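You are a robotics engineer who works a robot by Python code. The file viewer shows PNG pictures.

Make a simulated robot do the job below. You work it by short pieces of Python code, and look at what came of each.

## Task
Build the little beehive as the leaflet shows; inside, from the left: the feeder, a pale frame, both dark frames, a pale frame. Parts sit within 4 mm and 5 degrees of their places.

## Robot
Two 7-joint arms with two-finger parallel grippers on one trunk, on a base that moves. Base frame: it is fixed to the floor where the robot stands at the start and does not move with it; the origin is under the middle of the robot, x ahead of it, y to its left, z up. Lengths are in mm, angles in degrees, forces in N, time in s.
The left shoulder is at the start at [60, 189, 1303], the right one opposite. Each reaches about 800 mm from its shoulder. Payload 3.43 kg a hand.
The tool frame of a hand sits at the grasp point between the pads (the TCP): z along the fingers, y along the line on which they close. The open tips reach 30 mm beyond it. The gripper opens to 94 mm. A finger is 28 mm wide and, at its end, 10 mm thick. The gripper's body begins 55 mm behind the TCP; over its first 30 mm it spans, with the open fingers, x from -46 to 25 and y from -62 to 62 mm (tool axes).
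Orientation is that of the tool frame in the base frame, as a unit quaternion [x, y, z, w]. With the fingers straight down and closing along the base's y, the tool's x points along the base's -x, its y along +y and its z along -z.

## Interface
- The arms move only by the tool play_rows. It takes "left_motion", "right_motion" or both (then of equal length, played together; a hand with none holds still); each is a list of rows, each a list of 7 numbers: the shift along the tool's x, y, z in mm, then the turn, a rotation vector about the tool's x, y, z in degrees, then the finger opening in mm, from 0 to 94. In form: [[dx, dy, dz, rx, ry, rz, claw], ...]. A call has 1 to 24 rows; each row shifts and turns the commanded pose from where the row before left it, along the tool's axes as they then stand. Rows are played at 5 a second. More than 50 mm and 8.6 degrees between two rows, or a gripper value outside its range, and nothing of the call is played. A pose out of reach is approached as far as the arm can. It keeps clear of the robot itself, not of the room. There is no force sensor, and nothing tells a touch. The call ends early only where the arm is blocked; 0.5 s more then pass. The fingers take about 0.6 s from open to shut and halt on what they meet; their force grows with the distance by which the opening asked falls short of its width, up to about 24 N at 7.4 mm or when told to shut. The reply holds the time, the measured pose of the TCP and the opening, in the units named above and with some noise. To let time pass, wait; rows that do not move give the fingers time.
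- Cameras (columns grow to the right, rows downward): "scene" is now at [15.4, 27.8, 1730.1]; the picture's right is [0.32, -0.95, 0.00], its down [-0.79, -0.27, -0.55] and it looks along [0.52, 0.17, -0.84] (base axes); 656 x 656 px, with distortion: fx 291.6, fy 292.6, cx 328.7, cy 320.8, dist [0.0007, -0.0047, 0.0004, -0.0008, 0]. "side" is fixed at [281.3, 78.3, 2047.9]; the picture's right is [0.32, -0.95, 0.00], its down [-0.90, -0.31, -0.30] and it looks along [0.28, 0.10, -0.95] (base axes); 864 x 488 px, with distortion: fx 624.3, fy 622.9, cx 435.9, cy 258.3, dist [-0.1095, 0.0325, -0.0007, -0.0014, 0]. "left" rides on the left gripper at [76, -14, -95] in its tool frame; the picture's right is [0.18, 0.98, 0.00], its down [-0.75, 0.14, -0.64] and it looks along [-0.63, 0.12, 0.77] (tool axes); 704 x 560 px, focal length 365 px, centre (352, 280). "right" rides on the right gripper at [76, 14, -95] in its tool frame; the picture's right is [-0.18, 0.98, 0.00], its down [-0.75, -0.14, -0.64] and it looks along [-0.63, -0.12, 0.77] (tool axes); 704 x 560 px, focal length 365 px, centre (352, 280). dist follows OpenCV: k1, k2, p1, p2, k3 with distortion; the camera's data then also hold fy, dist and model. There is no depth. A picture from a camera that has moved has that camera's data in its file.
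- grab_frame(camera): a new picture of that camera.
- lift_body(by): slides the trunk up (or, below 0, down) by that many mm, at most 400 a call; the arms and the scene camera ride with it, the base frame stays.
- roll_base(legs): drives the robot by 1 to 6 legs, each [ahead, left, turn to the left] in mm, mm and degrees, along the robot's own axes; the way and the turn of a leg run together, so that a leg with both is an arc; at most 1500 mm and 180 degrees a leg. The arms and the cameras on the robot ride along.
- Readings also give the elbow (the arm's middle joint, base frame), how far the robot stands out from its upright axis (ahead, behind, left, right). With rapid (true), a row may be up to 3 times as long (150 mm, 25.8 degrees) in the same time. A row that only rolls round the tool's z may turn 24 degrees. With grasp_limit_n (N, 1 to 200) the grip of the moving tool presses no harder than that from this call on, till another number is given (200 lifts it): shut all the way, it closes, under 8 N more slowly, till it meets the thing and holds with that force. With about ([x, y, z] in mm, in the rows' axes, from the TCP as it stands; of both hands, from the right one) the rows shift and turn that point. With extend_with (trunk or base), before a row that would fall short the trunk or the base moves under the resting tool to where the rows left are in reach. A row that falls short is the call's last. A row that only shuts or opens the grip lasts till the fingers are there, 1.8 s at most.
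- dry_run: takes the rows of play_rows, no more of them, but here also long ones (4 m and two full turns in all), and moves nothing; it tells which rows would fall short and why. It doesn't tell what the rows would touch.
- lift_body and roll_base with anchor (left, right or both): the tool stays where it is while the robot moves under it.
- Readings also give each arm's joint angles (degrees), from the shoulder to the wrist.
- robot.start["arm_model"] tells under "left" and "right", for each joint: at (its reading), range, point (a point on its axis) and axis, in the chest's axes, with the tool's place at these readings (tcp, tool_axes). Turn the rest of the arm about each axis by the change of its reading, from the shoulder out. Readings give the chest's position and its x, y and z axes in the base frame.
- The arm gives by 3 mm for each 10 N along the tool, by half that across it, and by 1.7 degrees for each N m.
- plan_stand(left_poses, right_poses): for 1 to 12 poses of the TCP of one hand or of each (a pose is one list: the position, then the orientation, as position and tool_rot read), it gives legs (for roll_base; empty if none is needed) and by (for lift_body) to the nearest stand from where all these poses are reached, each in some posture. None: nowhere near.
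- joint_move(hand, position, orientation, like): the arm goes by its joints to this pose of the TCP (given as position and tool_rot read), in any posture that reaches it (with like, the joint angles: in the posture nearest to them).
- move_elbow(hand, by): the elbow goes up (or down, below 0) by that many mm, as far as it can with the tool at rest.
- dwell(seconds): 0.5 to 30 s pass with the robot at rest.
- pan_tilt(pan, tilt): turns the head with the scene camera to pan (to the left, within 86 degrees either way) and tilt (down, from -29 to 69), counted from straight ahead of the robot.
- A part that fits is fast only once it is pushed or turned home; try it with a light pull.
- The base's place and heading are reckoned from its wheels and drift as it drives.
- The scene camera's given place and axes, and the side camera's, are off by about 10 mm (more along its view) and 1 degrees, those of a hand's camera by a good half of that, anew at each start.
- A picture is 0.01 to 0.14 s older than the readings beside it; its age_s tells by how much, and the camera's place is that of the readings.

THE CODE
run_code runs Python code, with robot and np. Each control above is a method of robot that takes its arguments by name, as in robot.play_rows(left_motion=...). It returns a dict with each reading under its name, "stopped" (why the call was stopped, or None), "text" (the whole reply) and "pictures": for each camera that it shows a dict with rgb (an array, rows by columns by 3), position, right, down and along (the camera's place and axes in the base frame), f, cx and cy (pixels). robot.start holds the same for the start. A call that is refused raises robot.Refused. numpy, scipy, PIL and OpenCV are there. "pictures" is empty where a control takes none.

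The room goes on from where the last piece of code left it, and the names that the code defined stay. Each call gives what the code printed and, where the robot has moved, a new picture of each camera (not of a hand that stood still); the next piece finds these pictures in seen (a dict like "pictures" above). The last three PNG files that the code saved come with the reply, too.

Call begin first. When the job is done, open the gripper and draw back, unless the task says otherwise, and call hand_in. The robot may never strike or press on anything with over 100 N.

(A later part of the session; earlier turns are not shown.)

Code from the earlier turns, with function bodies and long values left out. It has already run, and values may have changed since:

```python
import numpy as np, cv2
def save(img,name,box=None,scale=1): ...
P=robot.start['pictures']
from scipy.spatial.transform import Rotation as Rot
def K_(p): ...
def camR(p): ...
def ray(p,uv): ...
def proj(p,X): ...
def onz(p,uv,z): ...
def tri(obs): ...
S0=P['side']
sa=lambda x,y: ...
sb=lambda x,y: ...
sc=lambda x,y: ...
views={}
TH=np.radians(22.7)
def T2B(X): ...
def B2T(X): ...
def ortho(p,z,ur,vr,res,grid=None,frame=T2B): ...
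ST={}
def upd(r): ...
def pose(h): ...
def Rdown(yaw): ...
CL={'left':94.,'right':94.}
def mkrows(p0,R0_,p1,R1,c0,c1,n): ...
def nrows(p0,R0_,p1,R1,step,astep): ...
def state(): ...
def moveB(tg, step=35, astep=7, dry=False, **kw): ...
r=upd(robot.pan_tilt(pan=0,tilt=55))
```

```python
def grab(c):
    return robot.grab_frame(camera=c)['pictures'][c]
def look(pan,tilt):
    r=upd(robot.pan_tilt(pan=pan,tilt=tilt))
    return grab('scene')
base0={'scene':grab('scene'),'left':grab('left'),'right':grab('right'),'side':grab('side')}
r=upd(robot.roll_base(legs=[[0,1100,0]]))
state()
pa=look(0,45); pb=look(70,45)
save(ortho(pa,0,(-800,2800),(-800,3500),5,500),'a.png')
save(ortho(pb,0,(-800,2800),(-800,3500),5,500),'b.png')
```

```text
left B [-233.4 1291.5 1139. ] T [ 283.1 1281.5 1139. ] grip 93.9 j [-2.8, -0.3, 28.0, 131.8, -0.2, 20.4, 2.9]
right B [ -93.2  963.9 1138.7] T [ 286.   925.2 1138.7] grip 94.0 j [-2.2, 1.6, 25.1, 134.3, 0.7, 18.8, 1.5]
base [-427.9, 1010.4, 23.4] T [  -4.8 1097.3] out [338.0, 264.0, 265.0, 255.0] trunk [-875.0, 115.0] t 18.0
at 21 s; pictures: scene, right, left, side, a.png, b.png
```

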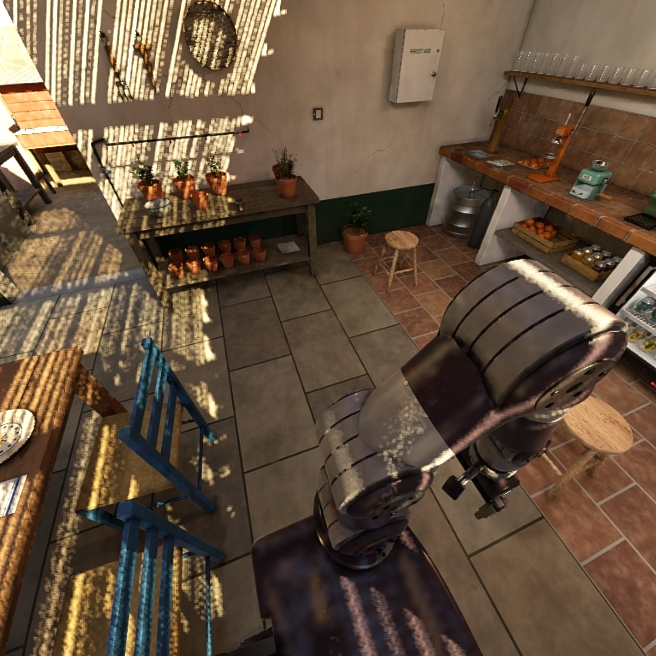

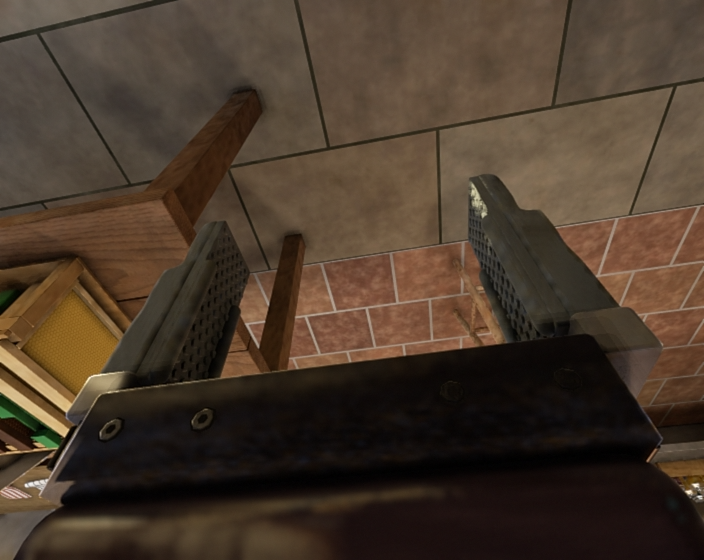

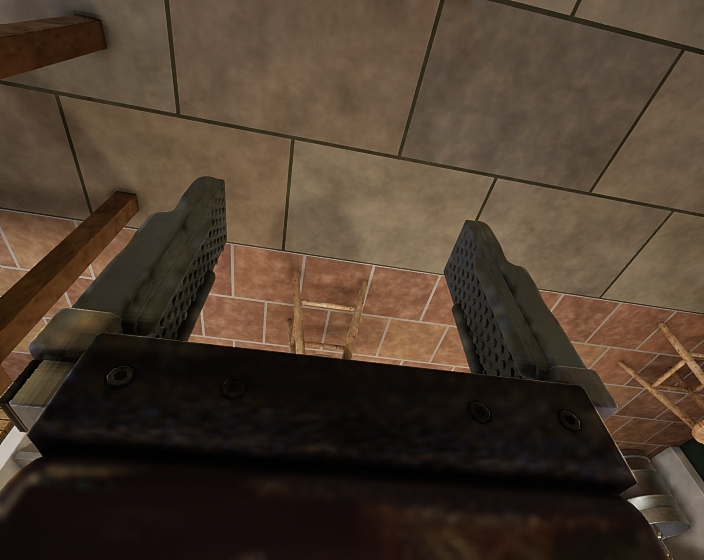

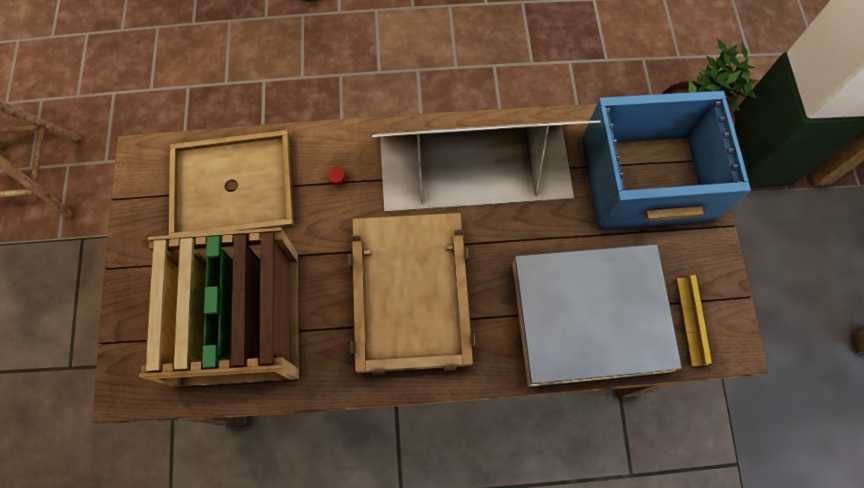

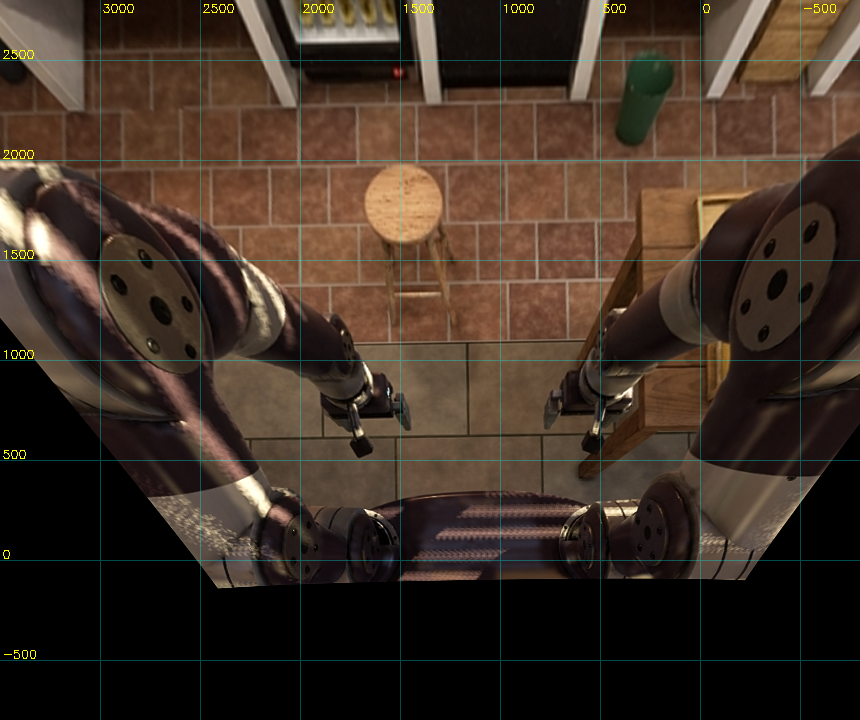

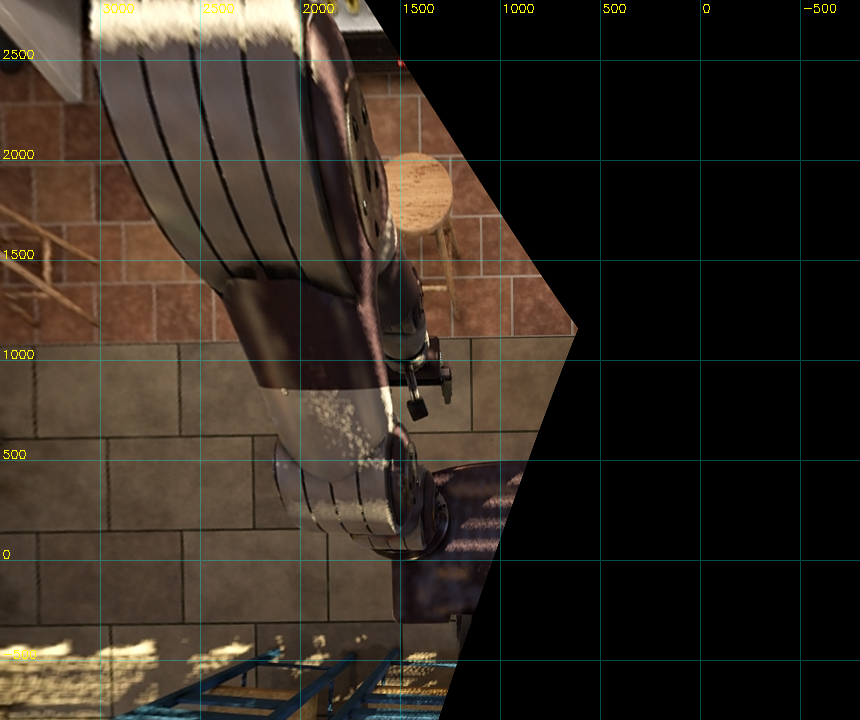

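```python
THd=np.degrees(TH)
def baseT():
    x,y,h=ST['robot x, y, heading']; t=B2T(np.array([x,y])); return np.array([t[0],t[1],(h-THd+180)%360-180])
def drive(u,v,h=None,**kw):
    b=baseT(); d=np.array([u-b[0],v-b[1]]); a=np.radians(b[2])
    l=np.array([np.cos(a)*d[0]+np.sin(a)*d[1],-np.sin(a)*d[0]+np.cos(a)*d[1]])
    n=int(np.ceil(np.linalg.norm(l)/1400)); legs=[]
    if np.linalg.norm(l)>3: legs=[[float(l[0]/n),float(l[1]/n),0.]]*n
    if h is not None:
        dh=(h-b[2]+180)%360-180
        if abs(dh)>.3: legs.append([0.,0.,float(dh)])
    if not legs: return
    r=upd(robot.roll_base(legs=legs,**kw)); print('base T',baseT())
    return r
drive(350,2150,0)
drive(1600,2150,-90)
drive(1870,2150,-90)
pa=look(0,50)
save(ortho(pa,0,(0,2800),(-1000,2500),4,250),'a.png')
```

```text
base T [ 338.7 2131.5    0.4]
base T [1579.2 2144.2  -89.5]
base T [1872.  2152.5  -89.5]
at 41 s; pictures: scene, right, left, side, a.png
```

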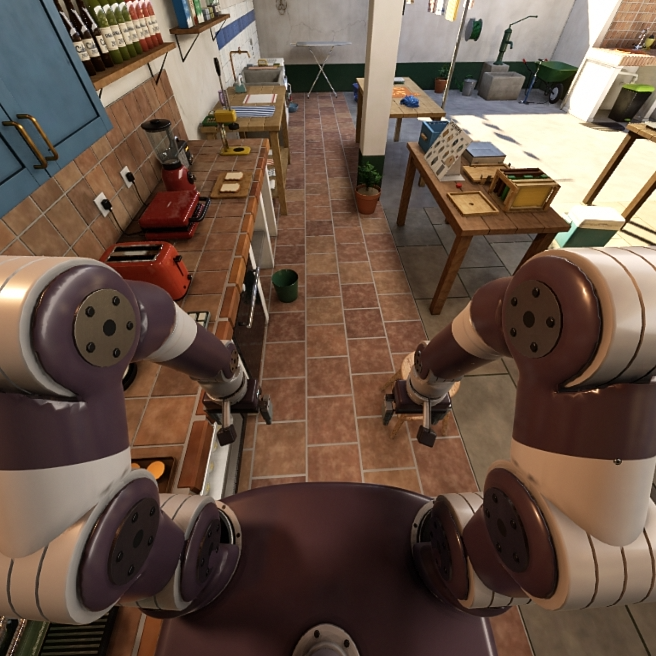

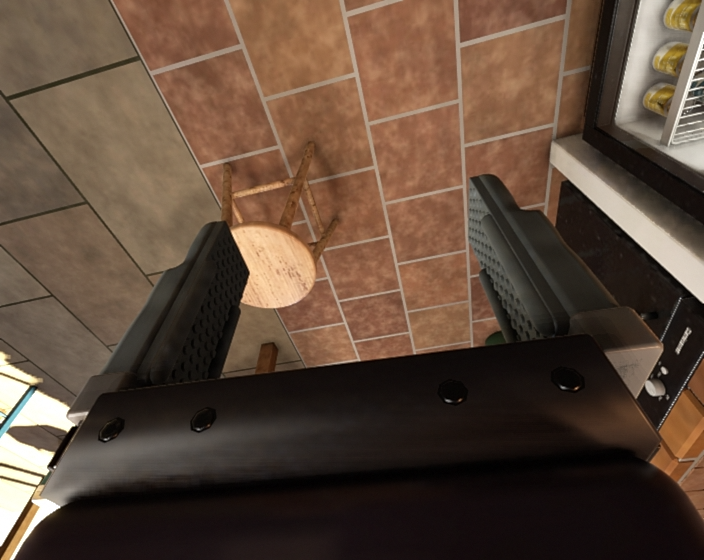

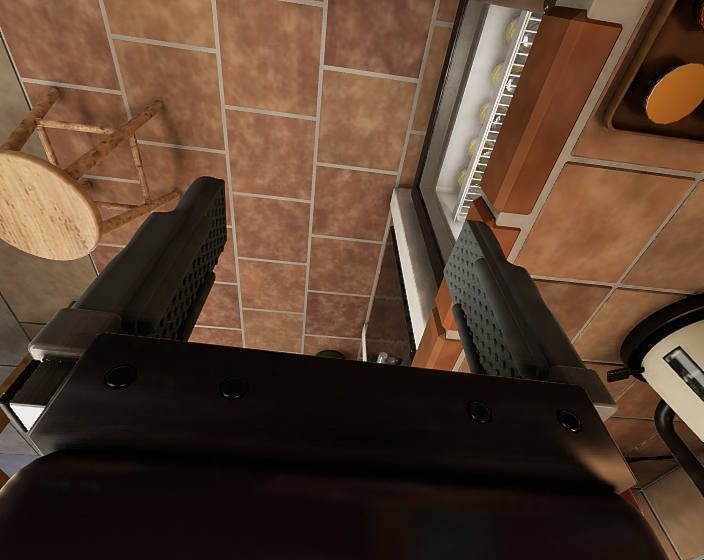

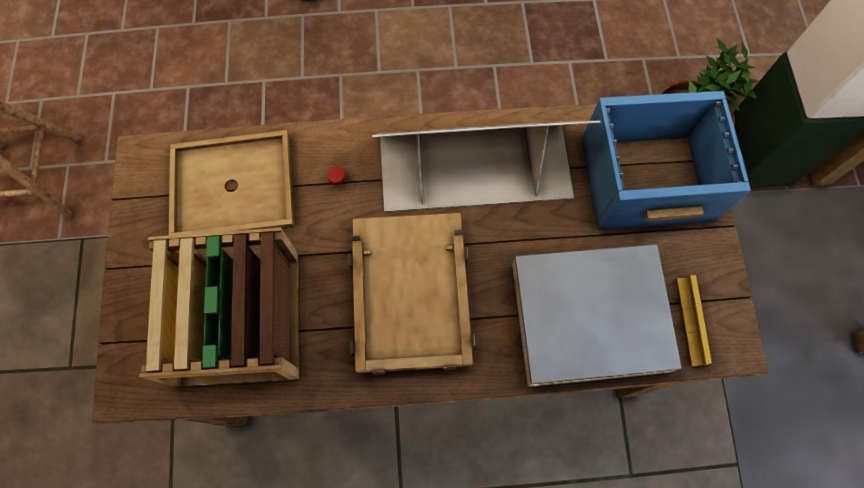

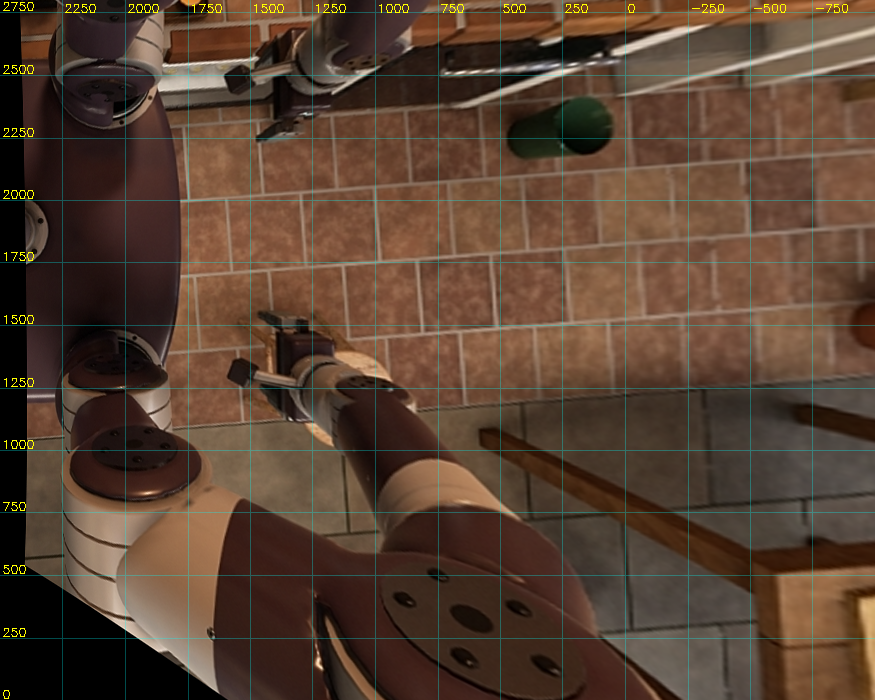

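```python
save(ortho(seen['left'],0,(800,2600),(300,2300),2.5,250),'a.png')
save(ortho(seen['right'],0,(800,2600),(300,2300),2.5,250),'b.png')
```

```text
at 41 s; pictures: a.png, b.png
```

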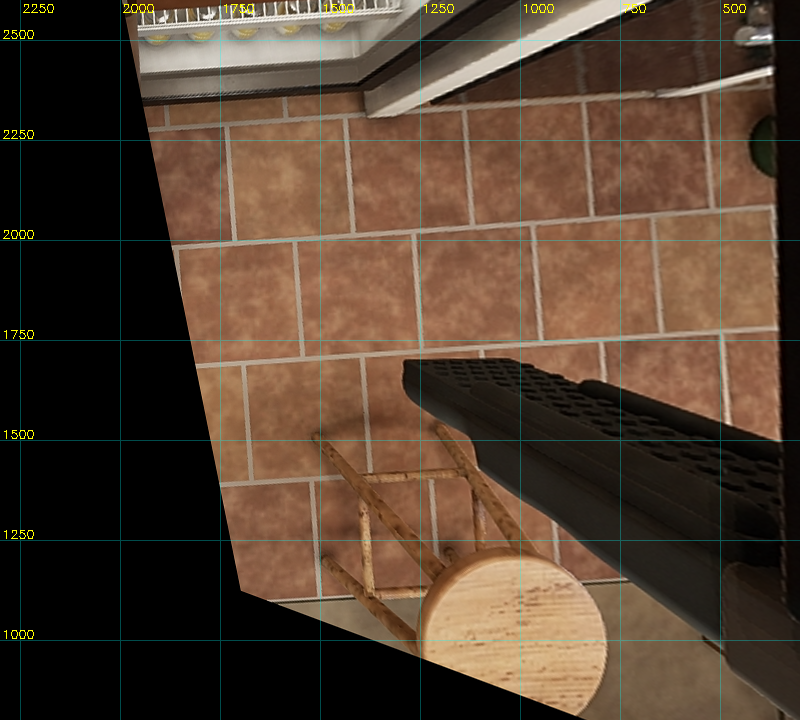

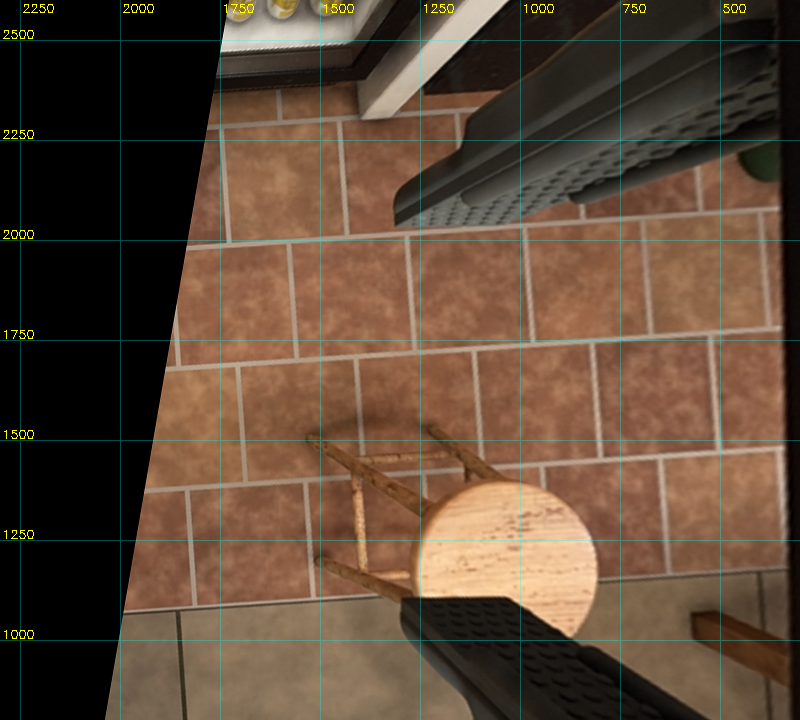

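```python
FR={'th':np.radians(22.7),'o':np.zeros(3)}
def T2B(X):
    X=np.array(X,float); c,s=np.cos(FR['th']),np.sin(FR['th'])
    Y=X.copy(); Y[...,0]=c*X[...,0]-s*X[...,1]+FR['o'][0]; Y[...,1]=s*X[...,0]+c*X[...,1]+FR['o'][1]; return Y
def B2T(X):
    X=np.array(X,float); c,s=np.cos(FR['th']),np.sin(FR['th'])
    Y=X.copy(); x=X[...,0]-FR['o'][0]; y=X[...,1]-FR['o'][1]; Y[...,0]=c*x+s*y; Y[...,1]=-s*x+c*y; return Y
def RT(): return Rot.from_euler('z',FR['th'])
def baseT():
    x,y,h=ST['robot x, y, heading']; t=B2T(np.array([x,y])); return np.array([t[0],t[1],(h-np.degrees(FR['th'])+180)%360-180])
def refix(seenT,trueT,dth):
    b=T2B(np.array([*seenT[:2],0.])); FR['th']+=np.radians(dth); FR['o']=np.zeros(3); FR['o']=b-T2B(np.array([*trueT[:2],0.]))
def camT(p,side=False):
    # camera data expressed in the table frame
    q=dict(p)
    if side:
        R=Rot.from_euler('z',-22.7,degrees=True); q['position']=R.apply(p['position'])
    else:
        R=RT().inv(); q['position']=B2T(p['position'])
    for k in('right','down','along'): q[k]=R.apply(p[k])
    return q
for k in base0: base0[k]=camT(base0[k],k=='side')
START={k:camT(P[k],k=='side') for k in P}
def grab(c):
    return camT(robot.grab_frame(camera=c)['pictures'][c],c=='side')
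_o=ortho
def ortho(p,z,ur,vr,res,grid=None): return _o(p,z,ur,vr,res,grid,frame=lambda X:X)
refix((1510,1520),(1492,1535),3.9)
print(baseT())
drive(1880,2150,-90)
drive(1880,850,-90)
pa=look(0,50)
save(ortho(pa,0,(500,2800),(-1500,1500),3,250),'a.png')
```

```text
[1896.2 2141.4  -93.4]
base T [1879.8 2152.5  -89.6]
base T [1875.7  851.8  -90. ]
at 51 s; pictures: scene, right, left, side, a.png
```

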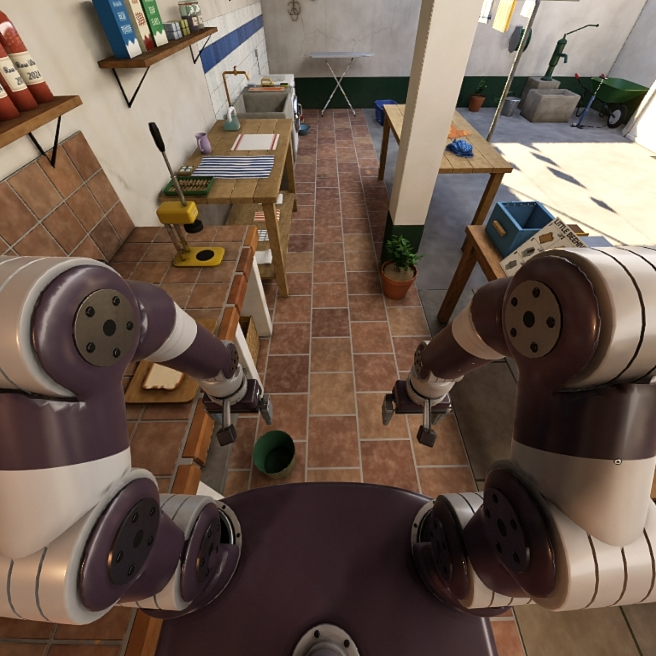

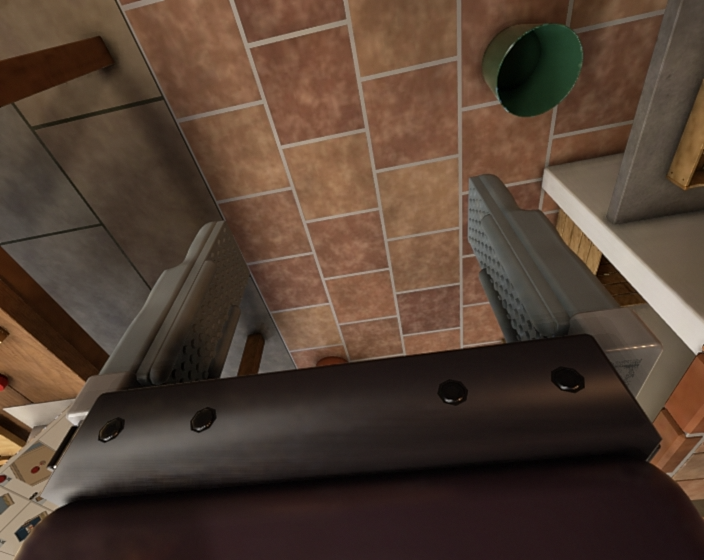

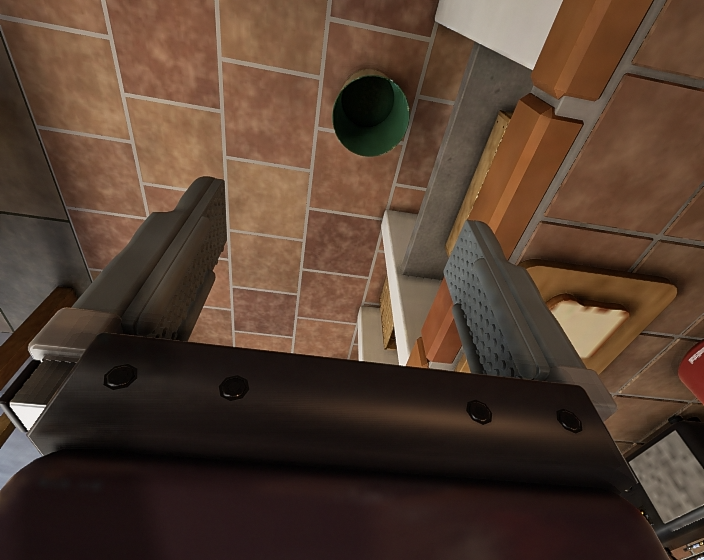

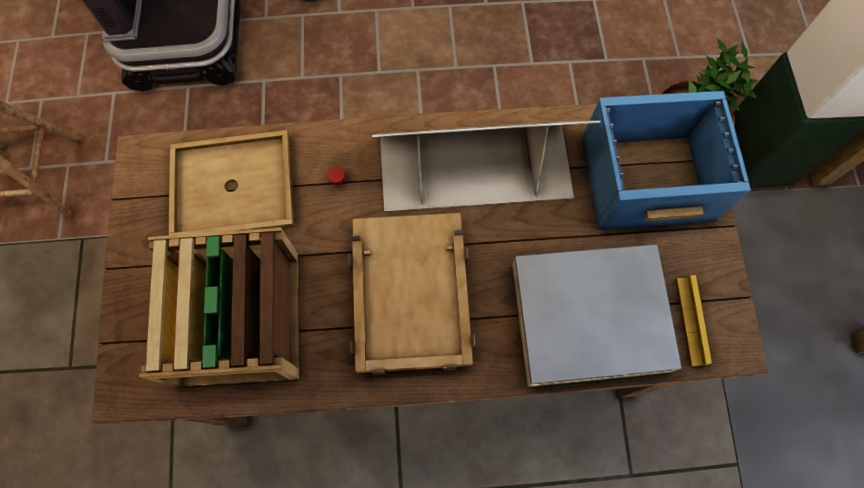

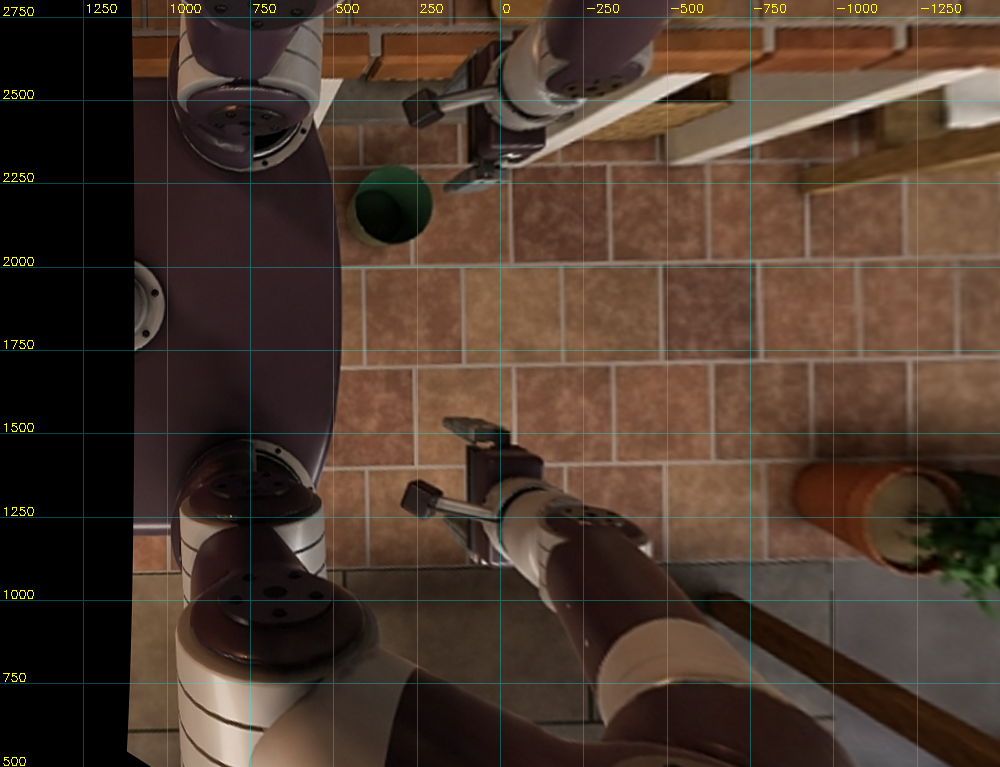

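```python
drive(1580,780,-90)
drive(1580,-130,180)
pa=look(0,45)
save(pa['rgb'],'a.png',(200,200,460,440),4)
state()
```

```text
base T [1581.2  780.4  -89.8]
base T [1575.9 -129.6 -178. ]
left B [1455.9  238.1 1138.5] T [1290.5 -317.8 1138.5] grip 93.9 j [-2.8, -0.3, 28.0, 131.8, -0.2, 20.4, 3.0]
right B [1287.8  552.7 1137.9] T [1281.1   38.8 1137.9] grip 94.0 j [-2.2, 1.6, 25.1, 134.3, 0.8, 18.8, 1.5]
base [1626.8, 534.1, -151.4] T [1575.9 -129.6] out [338.0, 260.0, 265.0, 263.0] trunk [-875.0, 115.0] t 63.4
at 63 s; pictures: scene, right, left, side, a.png
```

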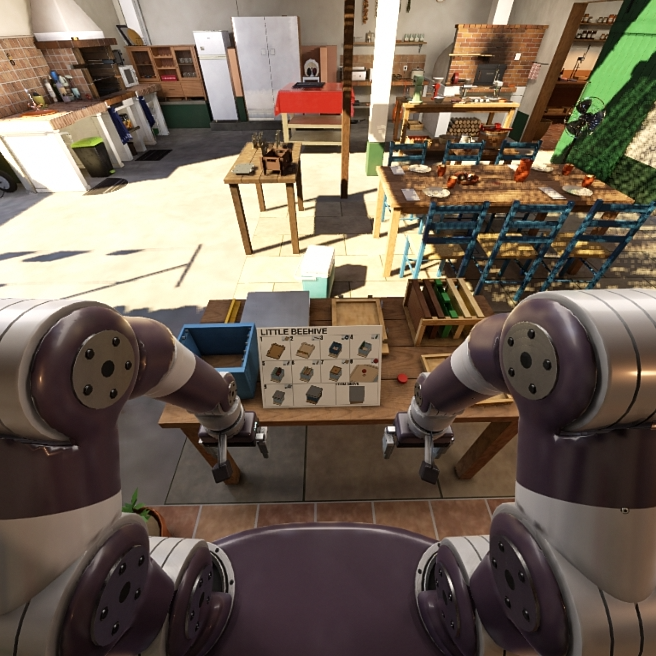

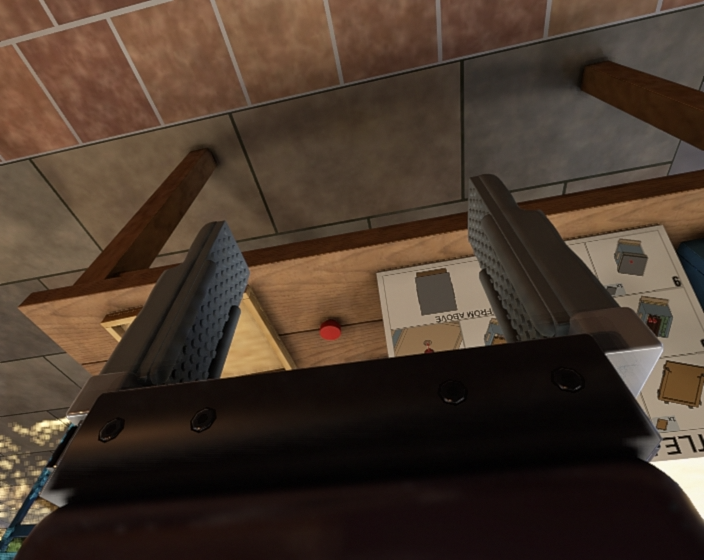

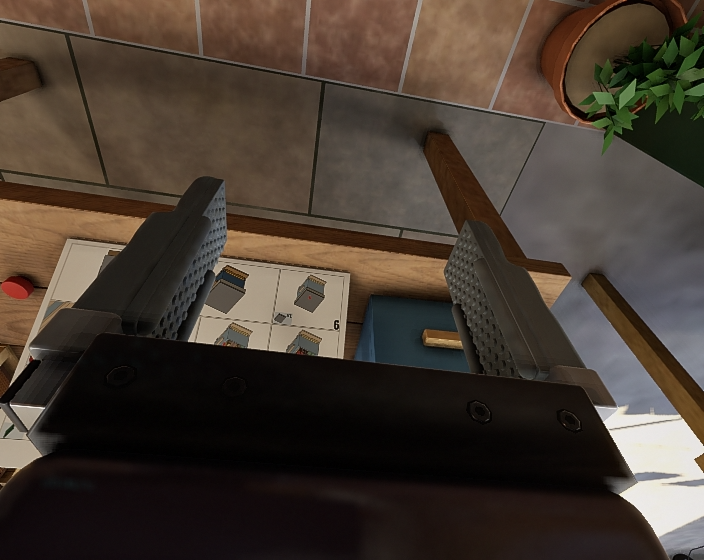

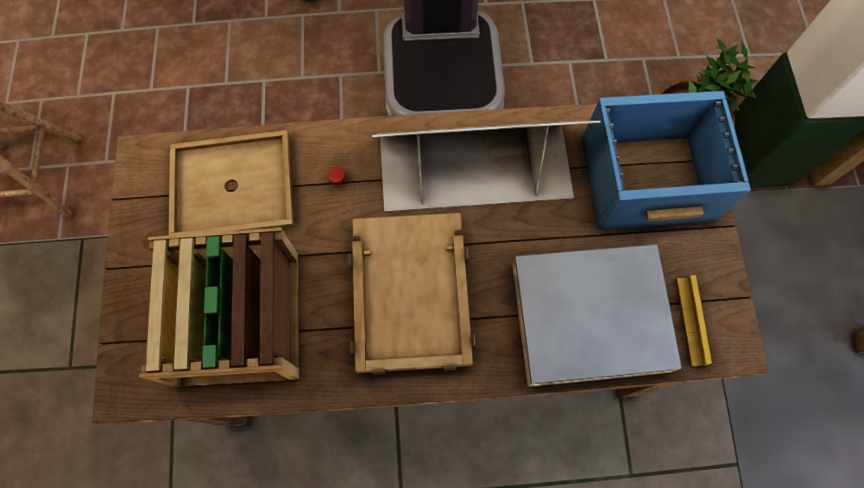

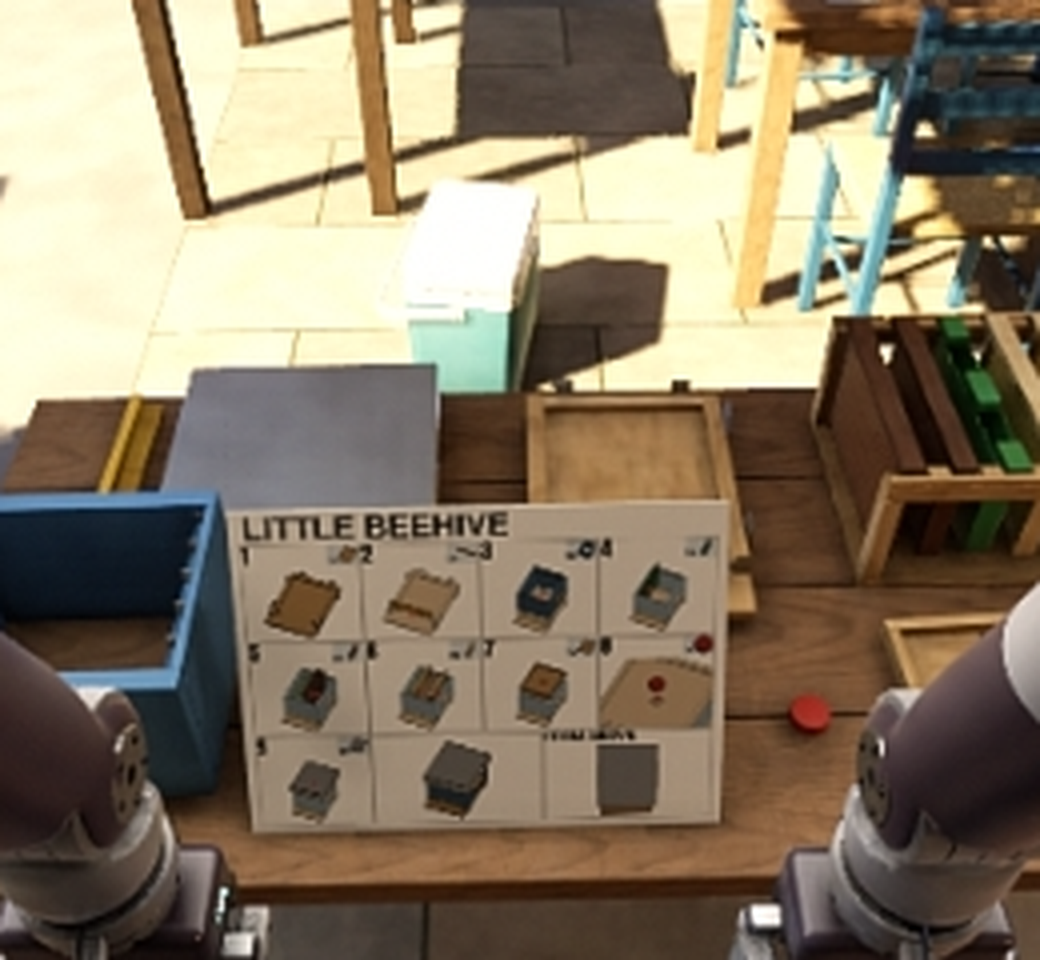

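```python
Lp=camT(seen['left']);Rp=camT(seen['right']);Cp=camT(seen['scene'])
sa=lambda x,y:(200+x/4-.375,200+y/4-.375)
bl=tri([(Cp,sa(252,831)),(Lp,(350,272)),(Rp,(662,226))]);print('bottom -v',bl)
br=tri([(Cp,sa(721,822)),(Lp,(67,239)),(Rp,(376,271))]);print('bottom +v',br)
print('red',tri([(Cp,sa(810,712)),(Lp,(15,289)),(Rp,(330,331))]))
print('top',onz(Cp,sa(228,511),1032),onz(Cp,sa(728,500),1032))
print(B2T(np.array([774.6,479.1,782.4])))
```

```text
bottom -v (array([1018.8, -379.9,  782.7]), [13.6, 6.5, 7.4])
bottom +v (array([1002.2,   36.9,  792.3]), [8.8, 8.4, 4.8])
red (array([895.8, 129. , 808.5]), [6.4, 6.2, 5.0])
top [ 871.1 -399.5 1032. ] [ 843.1   24.8 1032. ]
[789.2 202.8 782.4]
at 63 s; pictures: none, as the robot has not moved
```

```python
def poseT(h):
    p,R=pose(h); return B2T(p), RT().inv()*R
def moveT(tg,**kw):
    return moveB({h:(None if p is None else T2B(p),None if R is None else RT()*R,c) for h,(p,R,c) in tg.items()},**kw)
def Rt(yaw=0,pitch=0,roll=0):
    # fingers down, leaned forward by pitch, then turned by yaw; roll about the tool's z
    return Rot.from_euler('z',yaw,degrees=True)*Rot.from_euler('y',-pitch,degrees=True)*Rot.from_quat([0,1,0,0])*Rot.from_euler('z',roll,degrees=True)
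HC={}
for h in('left','right'):
    p=np.array(robot.start[h+'_position']);R=Rot.from_quat(robot.start[h+'_tool_rot'])
    HC[h]=(R.inv().apply(P[h]['position']-p),R.inv().as_matrix()@camR(P[h])); print(HC[h][0],np.round(HC[h][1],3).tolist())
def aim(h,R,X,dist,uv=(352,170)):
    c,M=HC[h]; d=M@np.array([(uv[0]-352)/364.7,(uv[1]-280)/364.7,1]); d/=np.linalg.norm(d)
    return np.array(X,float)-R.apply(c+d*dist)
def leaf(a,b):  # a: 0 (viewer's left)..1, b: 0 top..1 bottom
    t=np.array([871,-395,1032.])*(1-a)+np.array([848,28,1032.])*a
    m=np.array([1020,-385,775.])*(1-a)+np.array([1002,38,775.])*a
    return t*(1-b)+m*b
def rect(p,ppm=3):
    W,H=int(424*ppm),int(300*ppm)
    src=proj(p,[leaf(0,0),leaf(1,0),leaf(1,1),leaf(0,1)]).astype(np.float32)
    Hm=cv2.getPerspectiveTransform(src,np.float32([[0,0],[W,0],[W,H],[0,H]])+30)
    return cv2.warpPerspective(p['rgb'],Hm,(W+60,H+60),flags=cv2.INTER_CUBIC)
R=Rt(180,40)
p=aim('left',R,leaf(.3,.35),270);print(p)
r=moveT({'left':(p,R,None)})
pl=grab('left'); save(rect(pl),'a.png'); state()
```

```text
[ 76.  -14.4 -94.6] [[0.184, -0.754, -0.631], [0.983, 0.14, 0.119], [-0.001, -0.642, 0.766]]
[ 75.5  14.3 -94.7] [[-0.185, -0.753, -0.632], [0.983, -0.143, -0.117], [-0.002, -0.642, 0.766]]
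[1037.3 -259.1 1041.5]
left B [1203.   176.5 1044.2] T [1036.8 -259.6 1044.2] grip 93.9 j [-11.7, 6.0, 96.1, 39.8, -102.6, 6.5, 110.2]
right B [1288.   553.1 1137.9] T [1281.4   39.1 1137.9] grip 94.0 j [-2.2, 1.5, 25.1, 134.4, 0.8, 18.7, 1.5]
base [1626.8, 534.1, -151.4] T [1575.9 -129.6] out [575.0, 260.0, 266.0, 263.0] trunk [-875.0, 115.0] t 65.7
at 66 s; pictures: scene, left, side, a.png
```

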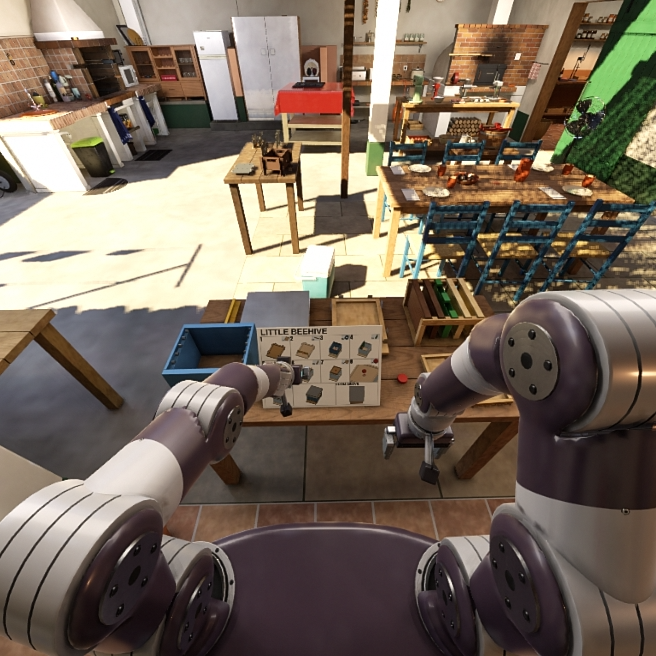

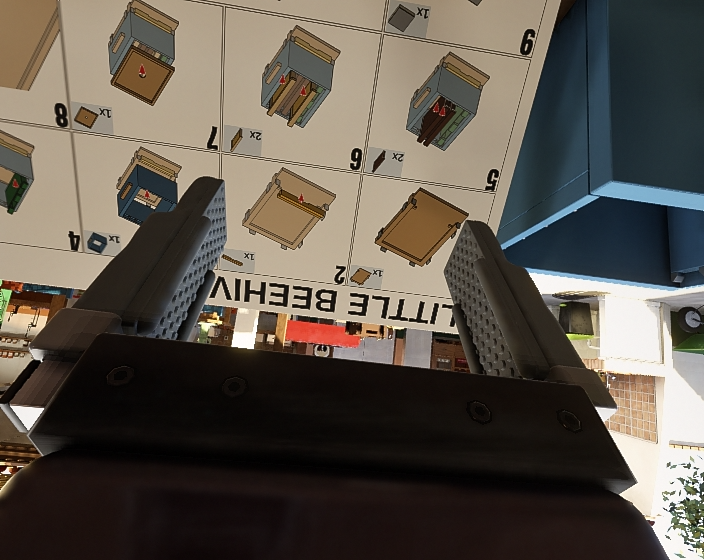

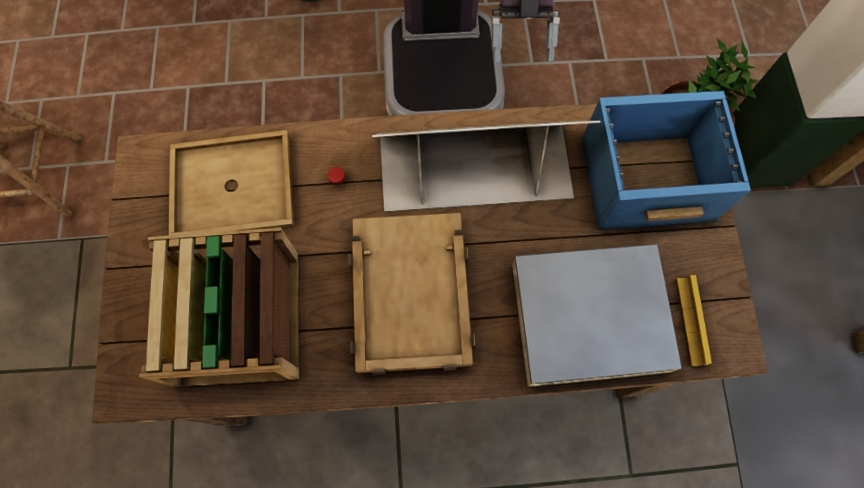

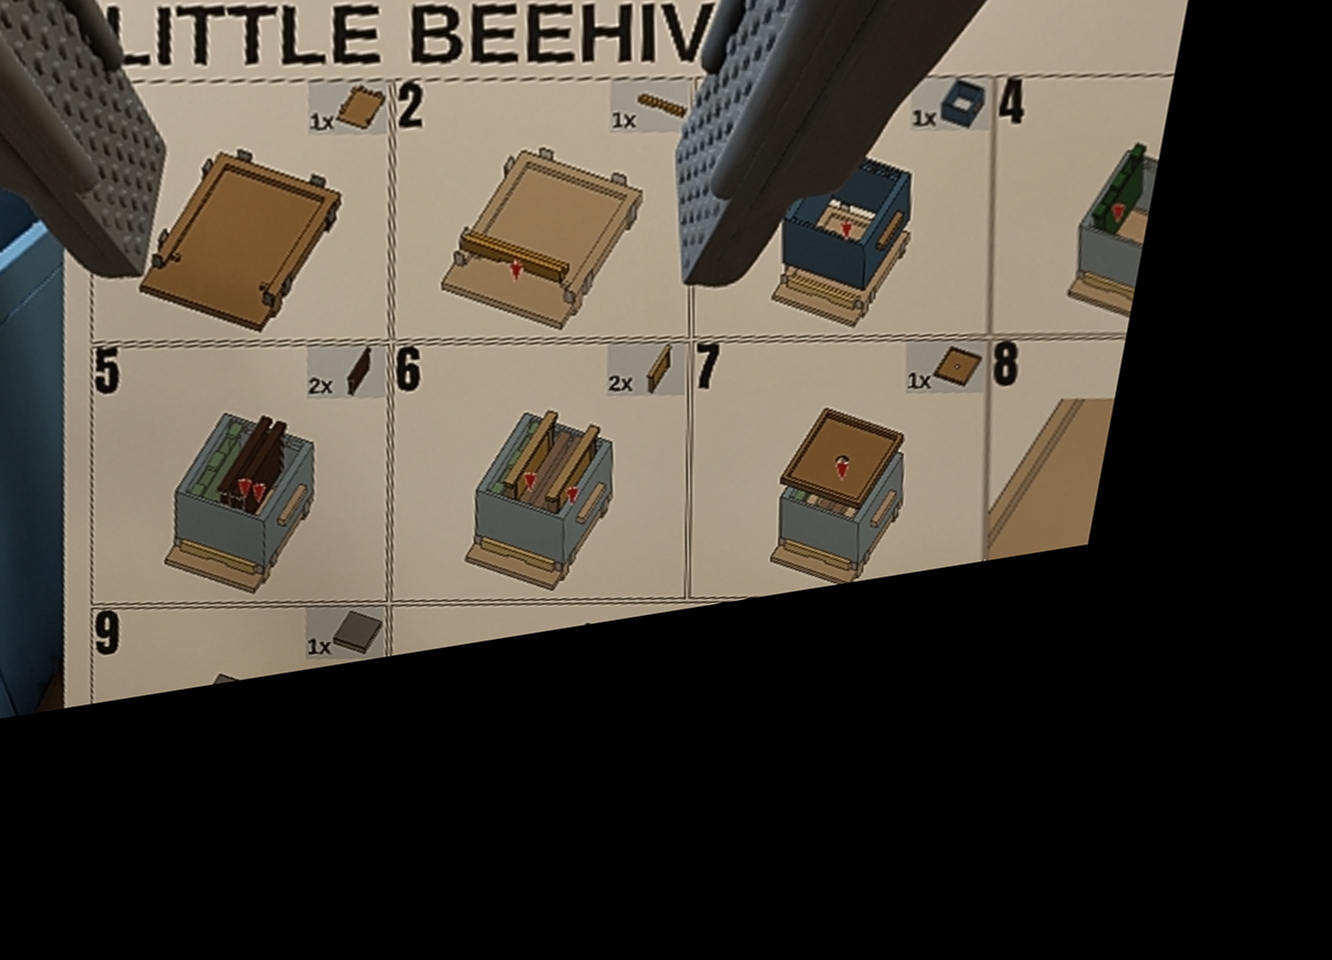

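```python
LF=[pl]
def rect2(p,a0,a1,b0,b1,ppm=6):
    W,H=int(424*ppm*(a1-a0)),int(300*ppm*(b1-b0))
    src=proj(p,[leaf(a0,b0),leaf(a1,b0),leaf(a1,b1),leaf(a0,b1)]).astype(np.float32)
    Hm=cv2.getPerspectiveTransform(src,np.float32([[0,0],[W,0],[W,H],[0,H]]))
    return cv2.warpPerspective(p['rgb'],Hm,(W,H),flags=cv2.INTER_CUBIC)
def avg(c,n=4):
    ps=[grab(c) for i in range(n)]; q=dict(ps[-1]); q['rgb']=np.mean([p['rgb'] for p in ps],0).round().astype(np.uint8)
    for k in('position','right','down','along'): q[k]=np.mean([p[k] for p in ps],0)
    return q
for nm,a,b in[('a',.33,.22),('b',.66,.22),('c',.30,.52)]:
    r=moveT({'left':(aim('left',R,leaf(a,b),200,(350,120)),R,None)})
    p=avg('left');LF.append(p); save(rect2(p,a-.3,a+.3,b-.19,b+.19),nm+'.png')
state()
```

```text
left B [1164.6  150.   986.7] T [ 990.6 -266.1  986.7] grip 93.9 j [-9.7, 31.5, 85.4, 25.1, -110.0, 5.6, 116.0]
right B [1287.3  552.7 1138.6] T [1280.6   39.  1138.6] grip 94.0 j [-2.2, 1.5, 25.1, 134.4, 0.8, 18.7, 1.4]
base [1626.8, 534.1, -151.4] T [1575.9 -129.6] out [622.0, 260.0, 265.0, 263.0] trunk [-875.0, 115.0] t 70.9
at 71 s; pictures: scene, left, side, a.png, b.png, c.png
```

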